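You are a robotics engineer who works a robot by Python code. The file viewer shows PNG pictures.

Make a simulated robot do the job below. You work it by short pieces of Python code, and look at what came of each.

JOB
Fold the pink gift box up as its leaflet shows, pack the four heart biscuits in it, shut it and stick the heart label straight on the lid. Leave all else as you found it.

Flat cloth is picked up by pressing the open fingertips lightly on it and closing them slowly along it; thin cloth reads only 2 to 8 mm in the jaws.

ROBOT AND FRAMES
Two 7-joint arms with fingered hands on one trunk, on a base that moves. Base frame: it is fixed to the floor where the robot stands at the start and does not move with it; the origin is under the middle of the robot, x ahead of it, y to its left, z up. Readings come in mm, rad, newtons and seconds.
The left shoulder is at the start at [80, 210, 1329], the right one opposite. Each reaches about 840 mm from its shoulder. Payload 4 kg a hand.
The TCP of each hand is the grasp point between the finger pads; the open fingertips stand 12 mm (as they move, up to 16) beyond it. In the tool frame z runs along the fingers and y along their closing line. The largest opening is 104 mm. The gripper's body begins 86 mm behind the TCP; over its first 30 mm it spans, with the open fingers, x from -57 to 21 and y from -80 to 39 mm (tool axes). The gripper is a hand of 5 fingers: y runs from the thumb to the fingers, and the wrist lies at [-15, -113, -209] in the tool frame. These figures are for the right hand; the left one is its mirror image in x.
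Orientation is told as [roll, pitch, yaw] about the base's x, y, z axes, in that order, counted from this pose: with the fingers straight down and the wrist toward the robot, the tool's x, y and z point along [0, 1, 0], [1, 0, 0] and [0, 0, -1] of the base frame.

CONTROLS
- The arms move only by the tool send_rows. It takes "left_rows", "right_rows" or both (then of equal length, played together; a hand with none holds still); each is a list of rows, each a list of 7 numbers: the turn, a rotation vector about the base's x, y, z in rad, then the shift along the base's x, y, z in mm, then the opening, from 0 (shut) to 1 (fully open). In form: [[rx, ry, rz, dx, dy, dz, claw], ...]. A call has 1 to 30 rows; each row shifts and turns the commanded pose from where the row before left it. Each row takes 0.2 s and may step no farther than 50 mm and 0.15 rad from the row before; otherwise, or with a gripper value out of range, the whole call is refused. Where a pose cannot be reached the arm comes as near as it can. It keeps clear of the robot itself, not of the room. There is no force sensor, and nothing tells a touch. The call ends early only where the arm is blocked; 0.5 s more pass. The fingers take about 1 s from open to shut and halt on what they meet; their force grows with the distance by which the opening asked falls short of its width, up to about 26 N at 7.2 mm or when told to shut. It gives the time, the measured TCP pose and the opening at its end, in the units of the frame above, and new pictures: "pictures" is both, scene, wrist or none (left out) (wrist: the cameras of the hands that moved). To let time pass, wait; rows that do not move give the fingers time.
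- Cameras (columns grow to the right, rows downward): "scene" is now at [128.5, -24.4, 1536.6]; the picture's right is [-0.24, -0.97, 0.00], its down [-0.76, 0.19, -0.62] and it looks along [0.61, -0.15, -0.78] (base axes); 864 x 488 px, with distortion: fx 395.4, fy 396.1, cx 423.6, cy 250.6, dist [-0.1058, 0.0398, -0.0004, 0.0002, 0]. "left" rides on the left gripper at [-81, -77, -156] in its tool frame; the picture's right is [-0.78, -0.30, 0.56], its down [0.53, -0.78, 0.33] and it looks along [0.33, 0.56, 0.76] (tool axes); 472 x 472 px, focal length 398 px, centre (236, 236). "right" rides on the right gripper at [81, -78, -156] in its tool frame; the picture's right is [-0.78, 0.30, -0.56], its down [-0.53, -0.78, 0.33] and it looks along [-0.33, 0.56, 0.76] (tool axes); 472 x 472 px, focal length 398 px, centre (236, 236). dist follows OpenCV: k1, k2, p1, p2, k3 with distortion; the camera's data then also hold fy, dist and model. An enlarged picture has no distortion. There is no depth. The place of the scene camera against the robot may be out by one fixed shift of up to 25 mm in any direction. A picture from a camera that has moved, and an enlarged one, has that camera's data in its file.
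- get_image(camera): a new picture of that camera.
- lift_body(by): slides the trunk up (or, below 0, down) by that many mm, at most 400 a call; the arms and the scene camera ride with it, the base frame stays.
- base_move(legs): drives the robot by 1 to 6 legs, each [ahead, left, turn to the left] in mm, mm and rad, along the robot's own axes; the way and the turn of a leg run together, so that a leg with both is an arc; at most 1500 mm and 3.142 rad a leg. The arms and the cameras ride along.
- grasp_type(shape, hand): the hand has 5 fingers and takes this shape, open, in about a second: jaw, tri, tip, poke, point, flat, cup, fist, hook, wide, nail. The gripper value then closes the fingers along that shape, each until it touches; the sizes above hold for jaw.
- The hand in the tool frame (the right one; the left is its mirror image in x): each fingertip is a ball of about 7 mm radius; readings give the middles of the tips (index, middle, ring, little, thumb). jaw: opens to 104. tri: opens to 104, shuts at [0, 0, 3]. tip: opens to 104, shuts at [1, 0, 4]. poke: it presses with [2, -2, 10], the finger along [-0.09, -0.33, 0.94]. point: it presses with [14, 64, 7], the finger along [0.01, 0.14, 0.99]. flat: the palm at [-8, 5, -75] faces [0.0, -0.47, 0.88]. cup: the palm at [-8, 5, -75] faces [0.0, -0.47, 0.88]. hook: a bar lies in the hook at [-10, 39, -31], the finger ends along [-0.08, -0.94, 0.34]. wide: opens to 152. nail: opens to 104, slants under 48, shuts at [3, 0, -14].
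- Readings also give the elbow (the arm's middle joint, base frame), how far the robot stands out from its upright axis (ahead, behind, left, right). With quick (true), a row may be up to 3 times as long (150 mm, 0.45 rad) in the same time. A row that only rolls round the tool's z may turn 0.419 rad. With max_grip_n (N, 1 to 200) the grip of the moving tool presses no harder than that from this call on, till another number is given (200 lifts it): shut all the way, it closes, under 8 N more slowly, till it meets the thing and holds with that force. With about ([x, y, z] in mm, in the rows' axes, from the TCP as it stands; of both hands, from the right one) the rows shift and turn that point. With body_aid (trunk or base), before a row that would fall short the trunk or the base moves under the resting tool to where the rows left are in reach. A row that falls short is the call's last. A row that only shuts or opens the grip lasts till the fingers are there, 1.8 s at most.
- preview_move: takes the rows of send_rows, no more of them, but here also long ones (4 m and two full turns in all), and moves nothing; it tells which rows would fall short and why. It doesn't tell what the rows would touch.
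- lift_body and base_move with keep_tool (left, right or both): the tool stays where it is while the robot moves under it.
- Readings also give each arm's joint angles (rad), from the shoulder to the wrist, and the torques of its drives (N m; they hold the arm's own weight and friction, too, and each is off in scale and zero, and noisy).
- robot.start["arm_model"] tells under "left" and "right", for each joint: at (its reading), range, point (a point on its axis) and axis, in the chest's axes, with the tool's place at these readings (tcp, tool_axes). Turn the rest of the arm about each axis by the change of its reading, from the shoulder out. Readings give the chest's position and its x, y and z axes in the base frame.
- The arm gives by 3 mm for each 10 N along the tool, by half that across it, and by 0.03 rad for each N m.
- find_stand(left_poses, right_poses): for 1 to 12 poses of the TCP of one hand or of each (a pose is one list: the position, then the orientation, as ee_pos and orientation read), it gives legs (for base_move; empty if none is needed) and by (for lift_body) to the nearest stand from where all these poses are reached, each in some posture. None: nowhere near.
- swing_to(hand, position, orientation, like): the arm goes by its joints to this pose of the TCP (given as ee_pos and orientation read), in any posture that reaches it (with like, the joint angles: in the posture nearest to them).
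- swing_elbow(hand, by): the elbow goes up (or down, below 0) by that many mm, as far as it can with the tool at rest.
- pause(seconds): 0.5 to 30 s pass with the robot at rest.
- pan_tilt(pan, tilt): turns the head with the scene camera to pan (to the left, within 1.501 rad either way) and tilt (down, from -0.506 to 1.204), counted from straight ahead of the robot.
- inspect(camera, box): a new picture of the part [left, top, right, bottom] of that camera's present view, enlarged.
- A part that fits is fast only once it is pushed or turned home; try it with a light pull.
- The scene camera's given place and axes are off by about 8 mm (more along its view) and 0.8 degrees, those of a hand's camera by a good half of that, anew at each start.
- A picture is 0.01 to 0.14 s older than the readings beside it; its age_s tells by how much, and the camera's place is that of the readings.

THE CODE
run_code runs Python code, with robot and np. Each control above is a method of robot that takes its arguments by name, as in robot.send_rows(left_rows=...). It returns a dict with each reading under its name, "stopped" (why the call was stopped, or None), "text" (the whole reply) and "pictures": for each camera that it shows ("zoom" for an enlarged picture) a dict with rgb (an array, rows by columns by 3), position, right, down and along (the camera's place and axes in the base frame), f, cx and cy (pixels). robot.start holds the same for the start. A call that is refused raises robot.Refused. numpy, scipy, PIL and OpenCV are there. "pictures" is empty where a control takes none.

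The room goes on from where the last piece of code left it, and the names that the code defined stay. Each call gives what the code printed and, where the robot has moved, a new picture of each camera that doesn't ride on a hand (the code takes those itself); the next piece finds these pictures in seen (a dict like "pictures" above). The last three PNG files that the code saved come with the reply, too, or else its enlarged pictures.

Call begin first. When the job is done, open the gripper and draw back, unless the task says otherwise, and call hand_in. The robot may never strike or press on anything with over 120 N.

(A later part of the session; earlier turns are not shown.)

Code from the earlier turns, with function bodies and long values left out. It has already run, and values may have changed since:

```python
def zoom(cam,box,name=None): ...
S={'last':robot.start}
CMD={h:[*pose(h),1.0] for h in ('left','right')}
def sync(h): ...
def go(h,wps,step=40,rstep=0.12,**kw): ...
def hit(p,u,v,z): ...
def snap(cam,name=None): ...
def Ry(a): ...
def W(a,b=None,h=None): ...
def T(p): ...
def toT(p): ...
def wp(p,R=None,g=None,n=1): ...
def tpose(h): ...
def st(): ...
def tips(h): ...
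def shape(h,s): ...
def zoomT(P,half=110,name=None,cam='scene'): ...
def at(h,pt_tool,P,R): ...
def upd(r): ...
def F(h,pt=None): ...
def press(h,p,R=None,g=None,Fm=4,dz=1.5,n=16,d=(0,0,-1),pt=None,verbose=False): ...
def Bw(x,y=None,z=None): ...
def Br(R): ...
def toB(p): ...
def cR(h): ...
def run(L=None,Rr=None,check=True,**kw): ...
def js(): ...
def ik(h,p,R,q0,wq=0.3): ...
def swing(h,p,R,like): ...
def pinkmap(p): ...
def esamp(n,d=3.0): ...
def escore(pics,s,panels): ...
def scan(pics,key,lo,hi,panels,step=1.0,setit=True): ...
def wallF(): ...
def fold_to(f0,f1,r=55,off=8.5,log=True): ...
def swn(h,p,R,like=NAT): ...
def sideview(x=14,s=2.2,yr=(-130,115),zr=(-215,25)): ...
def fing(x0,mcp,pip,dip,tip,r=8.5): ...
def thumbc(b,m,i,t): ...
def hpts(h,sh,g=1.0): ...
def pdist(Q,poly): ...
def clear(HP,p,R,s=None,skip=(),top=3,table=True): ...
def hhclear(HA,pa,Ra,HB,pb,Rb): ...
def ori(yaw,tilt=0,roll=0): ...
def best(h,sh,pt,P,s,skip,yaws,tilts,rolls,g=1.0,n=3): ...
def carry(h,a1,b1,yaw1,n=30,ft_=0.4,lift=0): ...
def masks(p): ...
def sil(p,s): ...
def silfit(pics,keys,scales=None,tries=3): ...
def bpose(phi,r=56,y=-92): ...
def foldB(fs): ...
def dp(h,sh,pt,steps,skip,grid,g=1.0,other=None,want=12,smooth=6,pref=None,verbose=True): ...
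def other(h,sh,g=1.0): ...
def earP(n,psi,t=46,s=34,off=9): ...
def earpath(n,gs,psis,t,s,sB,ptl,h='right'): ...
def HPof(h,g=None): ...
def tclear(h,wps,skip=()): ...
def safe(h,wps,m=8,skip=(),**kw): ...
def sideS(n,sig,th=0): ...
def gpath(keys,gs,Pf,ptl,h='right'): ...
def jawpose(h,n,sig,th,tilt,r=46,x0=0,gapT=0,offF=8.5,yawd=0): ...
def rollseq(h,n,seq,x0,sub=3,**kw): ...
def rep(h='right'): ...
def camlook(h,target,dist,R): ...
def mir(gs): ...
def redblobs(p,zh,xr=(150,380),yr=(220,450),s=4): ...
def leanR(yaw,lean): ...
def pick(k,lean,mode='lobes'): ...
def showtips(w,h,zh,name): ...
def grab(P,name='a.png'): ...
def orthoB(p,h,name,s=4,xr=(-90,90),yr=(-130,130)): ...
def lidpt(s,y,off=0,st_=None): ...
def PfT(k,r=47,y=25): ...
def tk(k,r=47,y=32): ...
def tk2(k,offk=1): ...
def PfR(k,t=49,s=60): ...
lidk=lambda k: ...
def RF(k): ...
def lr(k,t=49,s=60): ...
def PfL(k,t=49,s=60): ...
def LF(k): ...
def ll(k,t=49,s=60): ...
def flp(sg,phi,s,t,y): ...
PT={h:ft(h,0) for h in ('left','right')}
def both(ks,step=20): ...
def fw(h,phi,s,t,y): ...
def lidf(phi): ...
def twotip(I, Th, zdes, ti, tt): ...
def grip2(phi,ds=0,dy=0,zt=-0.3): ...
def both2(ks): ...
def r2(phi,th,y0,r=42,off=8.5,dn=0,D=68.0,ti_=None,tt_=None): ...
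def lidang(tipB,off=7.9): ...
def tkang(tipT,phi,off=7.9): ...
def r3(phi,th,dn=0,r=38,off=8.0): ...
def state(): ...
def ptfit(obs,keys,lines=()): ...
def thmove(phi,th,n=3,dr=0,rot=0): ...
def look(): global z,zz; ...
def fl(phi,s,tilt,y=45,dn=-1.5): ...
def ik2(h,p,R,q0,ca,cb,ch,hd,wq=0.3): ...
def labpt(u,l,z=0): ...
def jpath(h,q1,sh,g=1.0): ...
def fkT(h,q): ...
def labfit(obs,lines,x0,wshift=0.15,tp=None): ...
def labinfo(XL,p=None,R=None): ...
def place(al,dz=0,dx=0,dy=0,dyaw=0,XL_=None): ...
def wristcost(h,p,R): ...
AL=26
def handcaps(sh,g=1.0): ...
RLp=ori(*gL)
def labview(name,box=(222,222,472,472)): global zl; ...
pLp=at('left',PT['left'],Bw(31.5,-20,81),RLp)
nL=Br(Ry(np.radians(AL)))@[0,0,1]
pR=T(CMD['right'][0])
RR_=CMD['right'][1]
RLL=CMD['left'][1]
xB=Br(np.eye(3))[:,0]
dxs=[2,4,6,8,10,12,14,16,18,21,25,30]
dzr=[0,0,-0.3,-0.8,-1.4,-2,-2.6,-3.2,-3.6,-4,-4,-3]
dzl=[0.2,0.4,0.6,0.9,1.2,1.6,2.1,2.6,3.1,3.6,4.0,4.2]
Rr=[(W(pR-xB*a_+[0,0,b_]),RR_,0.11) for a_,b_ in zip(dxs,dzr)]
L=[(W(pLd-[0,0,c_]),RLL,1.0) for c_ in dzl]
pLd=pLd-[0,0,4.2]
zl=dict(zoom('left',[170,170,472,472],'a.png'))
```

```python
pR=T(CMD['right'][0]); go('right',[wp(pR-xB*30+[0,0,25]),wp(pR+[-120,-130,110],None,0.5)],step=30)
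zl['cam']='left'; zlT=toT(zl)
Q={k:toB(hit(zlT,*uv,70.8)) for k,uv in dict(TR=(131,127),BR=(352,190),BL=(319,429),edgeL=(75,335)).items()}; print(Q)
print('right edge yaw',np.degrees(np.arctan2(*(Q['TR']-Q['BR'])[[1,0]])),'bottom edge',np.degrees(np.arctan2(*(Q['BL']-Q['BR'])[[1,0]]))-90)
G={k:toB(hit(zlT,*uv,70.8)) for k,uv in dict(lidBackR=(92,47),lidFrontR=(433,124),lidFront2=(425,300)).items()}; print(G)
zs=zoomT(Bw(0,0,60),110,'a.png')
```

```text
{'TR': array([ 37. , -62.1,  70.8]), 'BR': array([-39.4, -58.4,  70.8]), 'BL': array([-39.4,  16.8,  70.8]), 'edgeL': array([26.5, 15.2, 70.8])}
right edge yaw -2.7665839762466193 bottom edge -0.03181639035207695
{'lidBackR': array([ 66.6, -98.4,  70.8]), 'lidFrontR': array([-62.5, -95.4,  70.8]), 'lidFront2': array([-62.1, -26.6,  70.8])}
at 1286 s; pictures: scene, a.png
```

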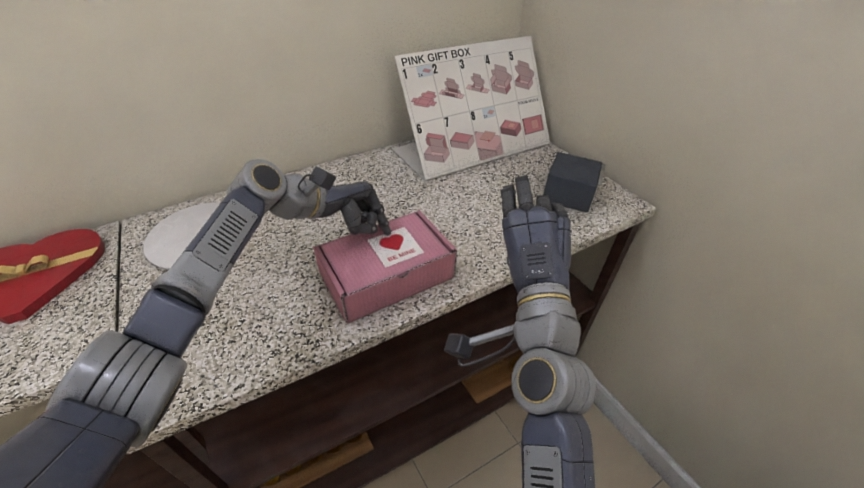

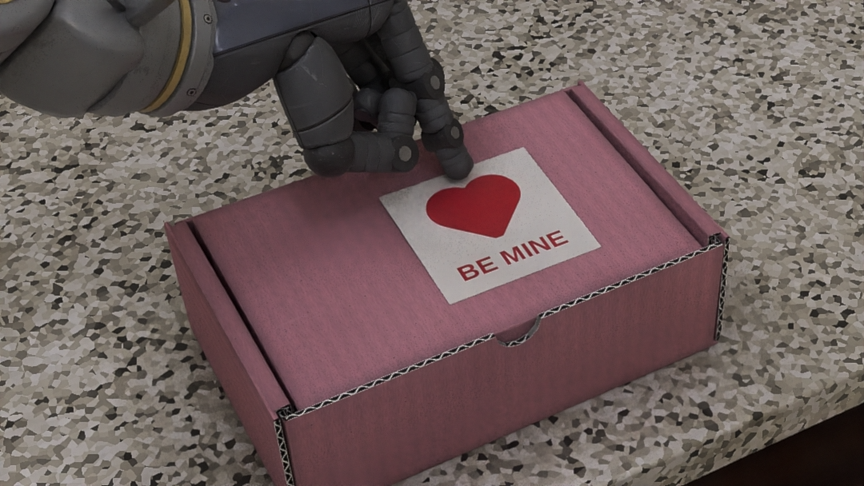

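```python
go('left',[wp(pLd+[0,0,18],None,None,3)])
for x_,y_ in [(-1,-22),(26,5),(-1,5),(-28,5),(-28,-22),(-28,-48),(-1,-48),(26,-48)]:
    pp_=at('left',PT['left'],Bw(x_,y_,78),RLp)
    go('left',[wp(pp_+[0,0,12],RLp)],step=20)
    q_=press('left',pp_+[0,0,1],Fm=6,dz=1.5,n=7,pt=0)
    go('left',[wp(None,None,None,3)])
    go('left',[wp(pp_+[0,0,12],None,None,2)])
p,R=tpose('left'); go('left',[wp(p+[0,20,60]),wp(p+[-20,90,120])])
zs=zoomT(Bw(0,0,60),110,'a.png'); pl=toT(snap('left','b.png'))
```

```text
press left cmd [-46.8   8.1  74. ] at [-43.8   6.3  79.3] F [1.3 0.7 6.1] f0 [ 0.4  0.  -0.1]
press left cmd [-20.1  35.5  74. ] at [-17.6  35.5  79.4] F [0.6 1.7 7.8] f0 [-0.1  1.   0.5]
press left cmd [-47.1  35.1  72.5] at [-44.3  34.1  79.8] F [-0.3  0.9  6.9] f0 [-0.1  0.6 -0.1]
press left cmd [-74.1  34.7  71. ] at [-72.3  34.3  77.8] F [0.2 1.9 8.3] f0 [0.1 0.4 0.1]
press left cmd [-73.8   7.7  72.5] at [-71.2   5.8  78.4] F [ 0.7 -0.5  7.3] f0 [0.1 0.6 0.3]
press left cmd [-73.4 -18.3  72.5] at [-71.7 -19.3  77.6] F [-0.   1.5  6.9] f0 [-0.2  0.5  0.1]
press left cmd [-46.4 -17.9  71. ] at [-44.2 -19.5  77.8] F [ 1.7 -0.6  6.7] f0 [-0.   0.6  0.6]
press left cmd [-19.4 -17.5  72.5] at [-16.1 -18.1  80.2] F [0.1 3.5 9.1] f0 [0.1 1.2 0.9]
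at 1338 s; pictures: scene, a.png, b.png
```

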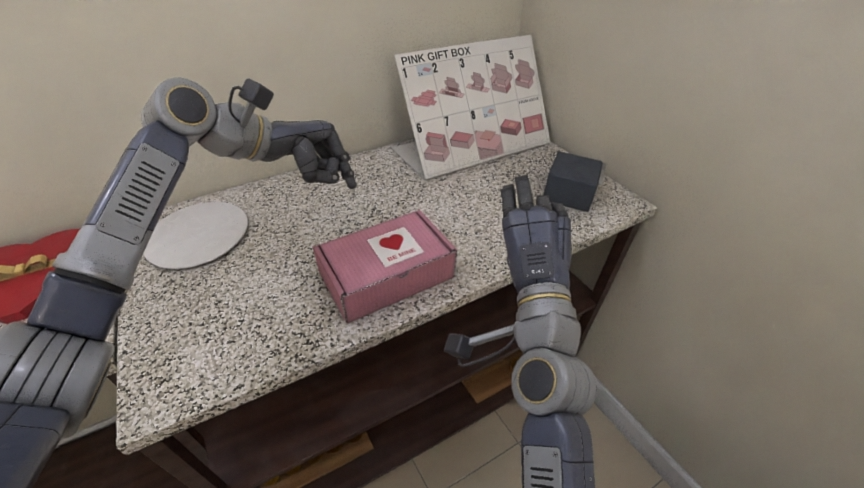

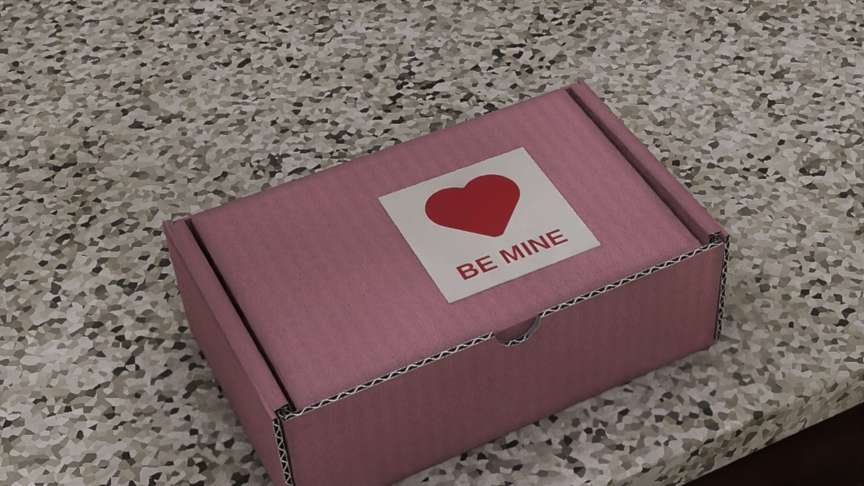

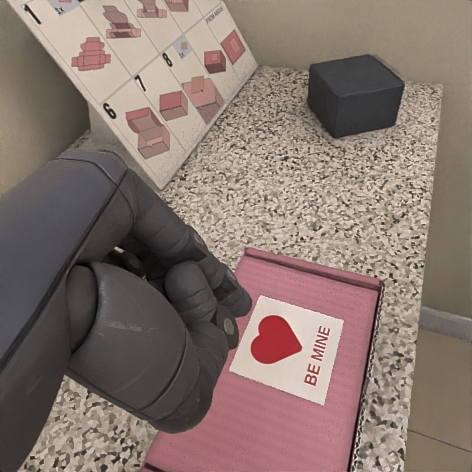

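```python
def rect(name):
    z_=zoomT(Bw(0,0,60),110); im=orthoB(z_,70.3,name); return z_
z1=rect('a.png')
pp_=at('left',PT['left'],Bw(0,-22,78),RLp); yB=Br(np.eye(3))[:,1]
go('left',[wp(pp_+[0,20,60],RLp),wp(pp_+[0,0,10])],step=30)
q_=press('left',pp_+[0,0,2],Fm=3,dz=1.2,n=7,pt=0)
t0=toB(tips('left')[0])
for k in (2,4,6):
    go('left',[wp(q_+yB*k)]); print(k,toB(tips('left')[0])-t0,F('left'))
go('left',[wp(q_+yB*5+[0,0,15],None,None,3)])
p,R=tpose('left'); go('left',[wp(p+[0,20,60]),wp(p+[-20,110,120])])
z2=rect('b.png')
```

```text
press left cmd [-45.8   8.1  76.2] at [-44.2   7.   78.6] F [0.3 1.  4.3] f0 [ 0.3  0.3 -0.2]
2 [1.6 0.1 0.3] [0.1 0.  3.7]
4 [ 1.5 -0.7  0.4] [-0.9  0.2  5. ]
6 [ 2.4  4.1 -0.2] [ 0.8 -0.6  4.2]
at 1346 s; pictures: scene, a.png, b.png
```

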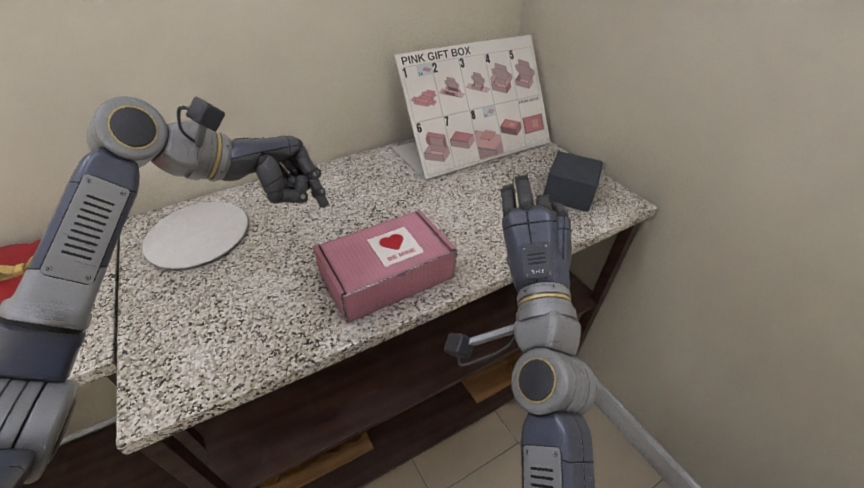

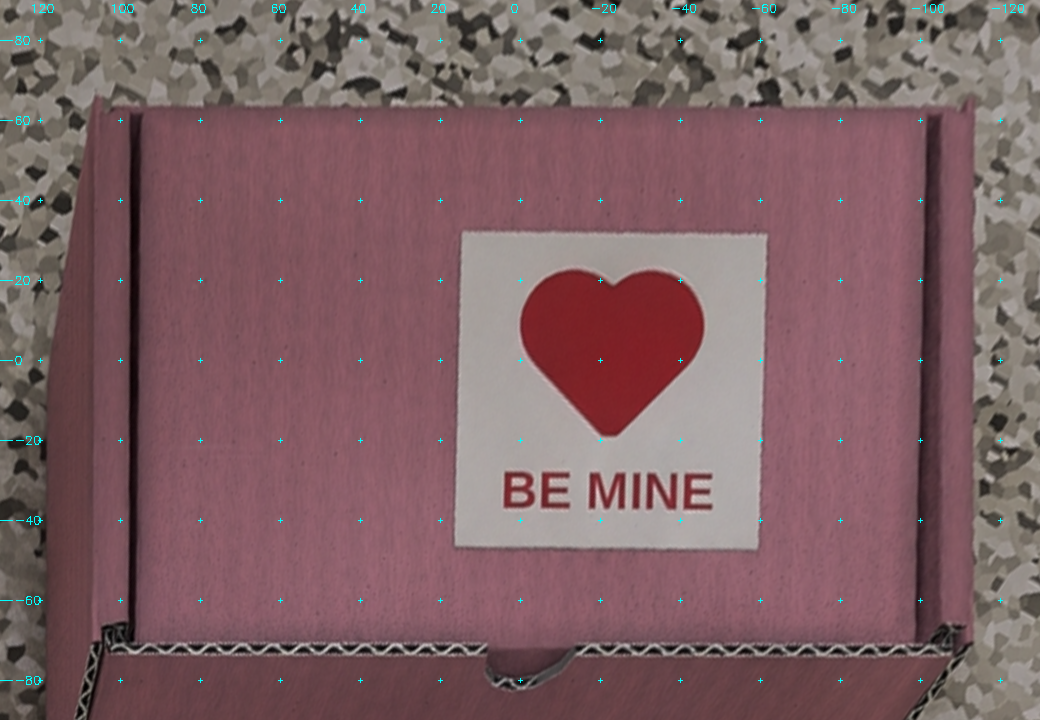

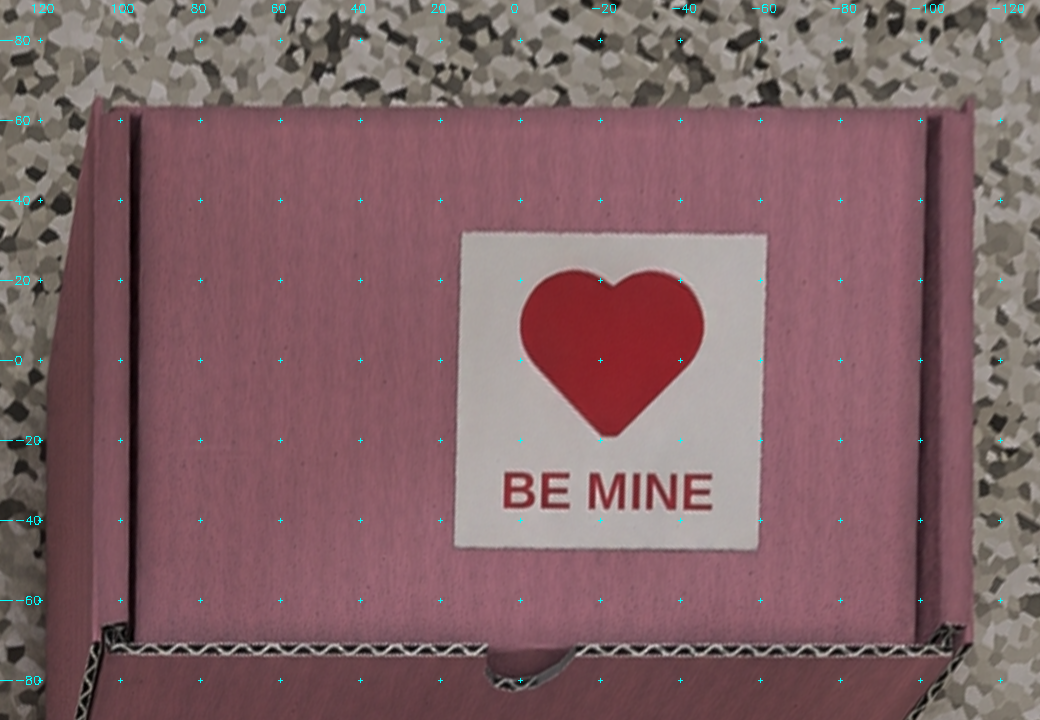

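```python
pp_=at('left',PT['left'],Bw(0,-30,78),RLp)
go('left',[wp(pp_+[0,20,60],RLp),wp(pp_+[0,0,10])],step=30)
q_=press('left',pp_+[0,0,2],Fm=3,dz=1.2,n=7,pt=0)
t0=toB(tips('left')[0])
for k in (3,6,9,12,15):
    go('left',[wp(q_+yB*k)]); print(k,toB(tips('left')[0])-t0,F('left'))
go('left',[wp(q_+yB*13+[0,0,15],None,None,3)])
p,R=tpose('left'); go('left',[wp(p+[0,20,60]),wp(p+[-20,110,120])])
z2=rect('b.png')
```

```text
press left cmd [-45.7   0.1  76.2] at [-43.6  -0.8  79.1] F [1.3 1.4 4.6] f0 [0.1 0.9 0.5]
3 [ 0.7 -1.2 -1.4] [ 0.7 -0.6  4.4]
6 [ 0.8  2.4 -0.7] [ 1.  -0.7  4.1]
9 [-0.9  7.4 -0.2] [ 0.5 -0.3  4.1]
12 [ 0.3  9.9 -0.2] [ 0.6 -0.3  4. ]
15 [-0.8 15.1 -0.5] [ 0.7 -0.2  3.9]
at 1356 s; pictures: scene, b.png
```

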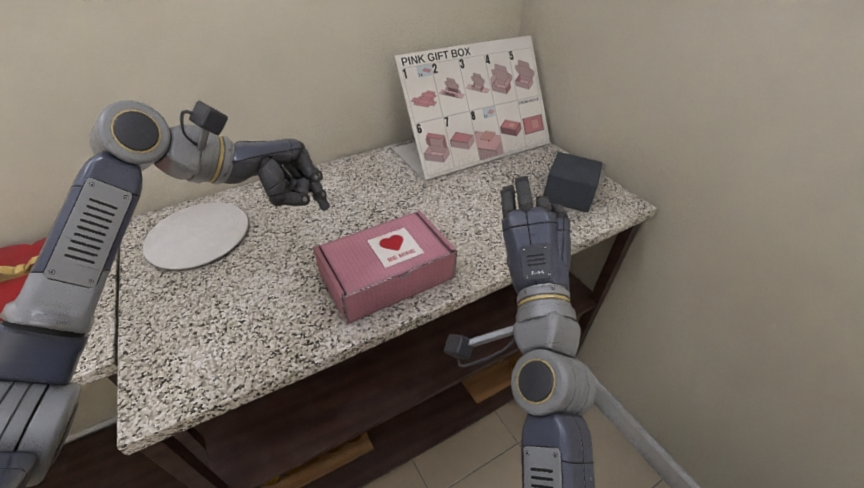

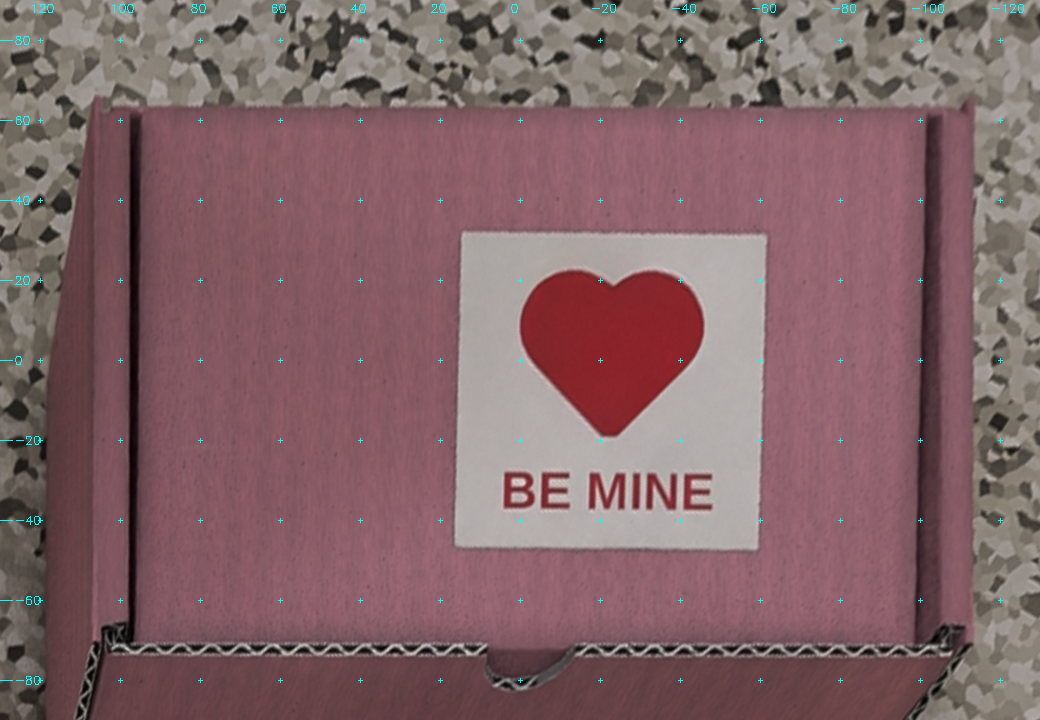

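```python
pp_=at('left',PT['left'],Bw(-1,-21,78),RLp)
go('left',[wp(pp_+[0,20,60],RLp),wp(pp_+[0,0,10])],step=30)
q_=press('left',pp_+[0,0,0],Fm=10,dz=1.5,n=9,pt=0)
go('left',[wp(None,None,None,8)]); print(F('left'))
go('left',[wp(pp_+[0,0,15],None,None,4)])
p,R=tpose('left'); go('left',[wp(p+[0,20,70]),wp([-190,290,260],ori(-0.8,0,-0.3))])
shape('left','jaw')
p,R=tpose('right'); print(p); go('right',[wp(p+[-40,-30,30])]); shape('right','jaw')
go('left',[wp(None,None,1.0,2)]); go('right',[wp(None,None,1.0,2)])
upd(robot.pause(seconds=15)); st(); js()
zs=zoomT(Bw(0,0,50),120,'a.png')
```

```text
press left cmd [-46.8   9.1  70. ] at [-46.    9.1  79. ] F [-0.4  3.1 11.3] f0 [0.3 0.3 0.7]
[-1.6  3.3 12. ]
[-216.6 -111.1  211.4]
left T [-189.8  290.4  259.6] ori [-0.304, -0.002, -0.802] gap 97.3 jaw | err [ 0.2  0.4 -0.4] rot err 0.005
right T [-258.2 -143.2  243.1] ori [-0.796, -1.154, 0.117] gap 103.2 jaw | err [-1.7 -2.   1.7] rot err 0.003
t 1386.5 stopped None
left [1.054, 1.264, -0.728, 1.965, 1.496, -1.752, 0.541] elbow [-249.4  613.9  224.3]
right [-1.145, 0.239, 1.23, 2.032, 0.515, -0.26, -1.005] elbow [-646.6  142.4   36.7]
chest [-654.7  310.5  329.8] out [602.0, 270.0, 538.0, 295.0]
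at 1387 s; pictures: scene, a.png
```

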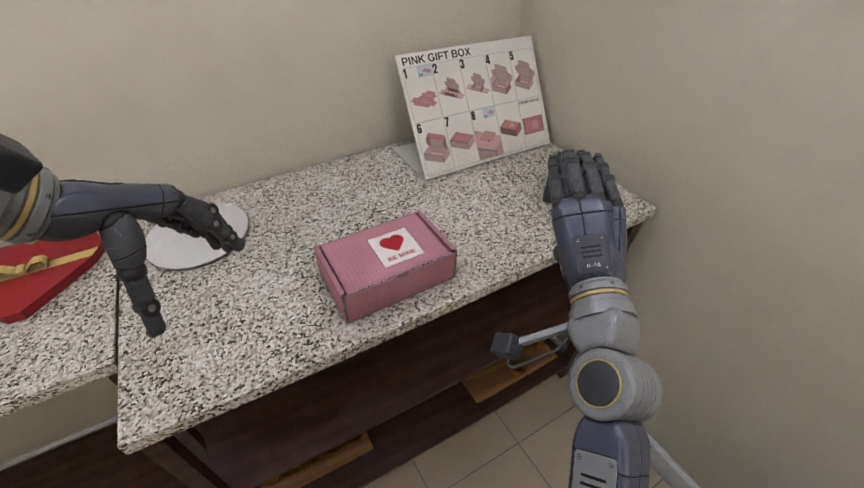

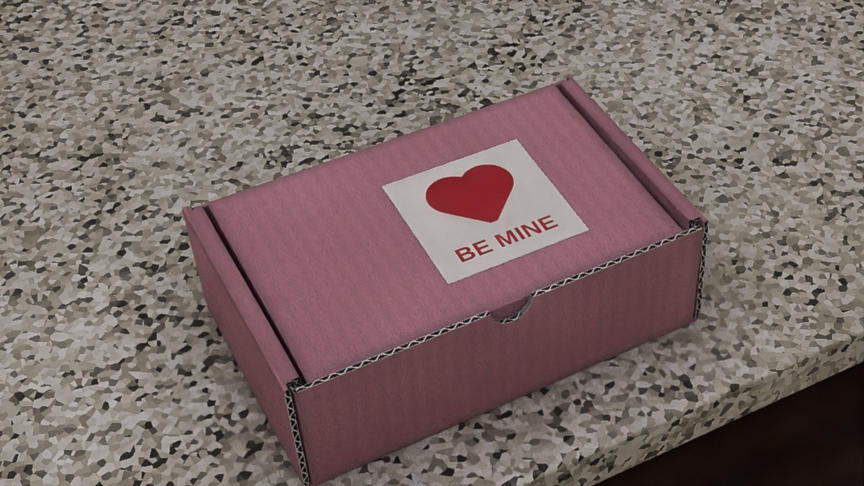

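```python
r=upd(robot.base_move(legs=[[-150,0,0.35]])); print(r['stopped']); sync('left'); sync('right')
r=upd(robot.lift_body(by=150)); sync('left'); sync('right'); st()
upd(robot.pan_tilt(pan=0.0,tilt=0.75))
```

```text
None
left T [-348.1  499.9  409.5] ori [-0.298, -0.001, -0.458] gap 97.3 jaw | err [0. 0. 0.] rot err 0.000
right T [-268.1   68.9  392.8] ori [-0.794, -1.156, 0.462] gap 103.2 jaw | err [0. 0. 0.] rot err 0.000
t 1393.2 stopped None
at 1394 s; pictures: scene
```

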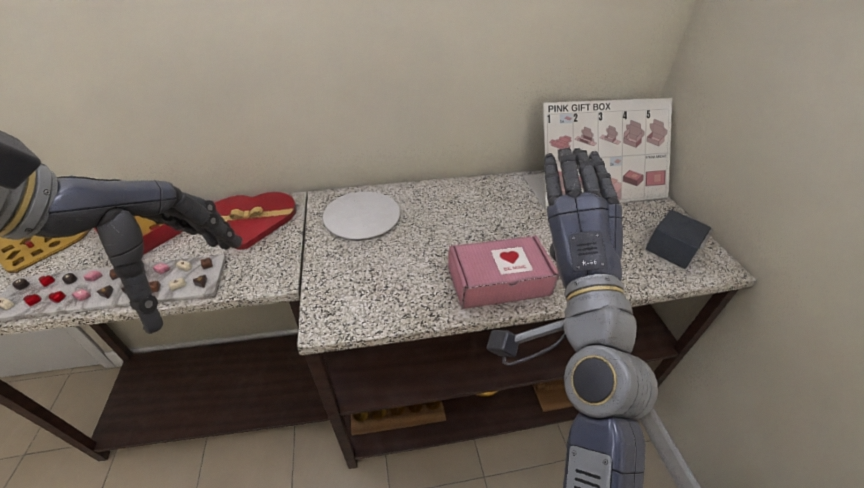

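Request:
hand_in()

```text
Handed in.
```

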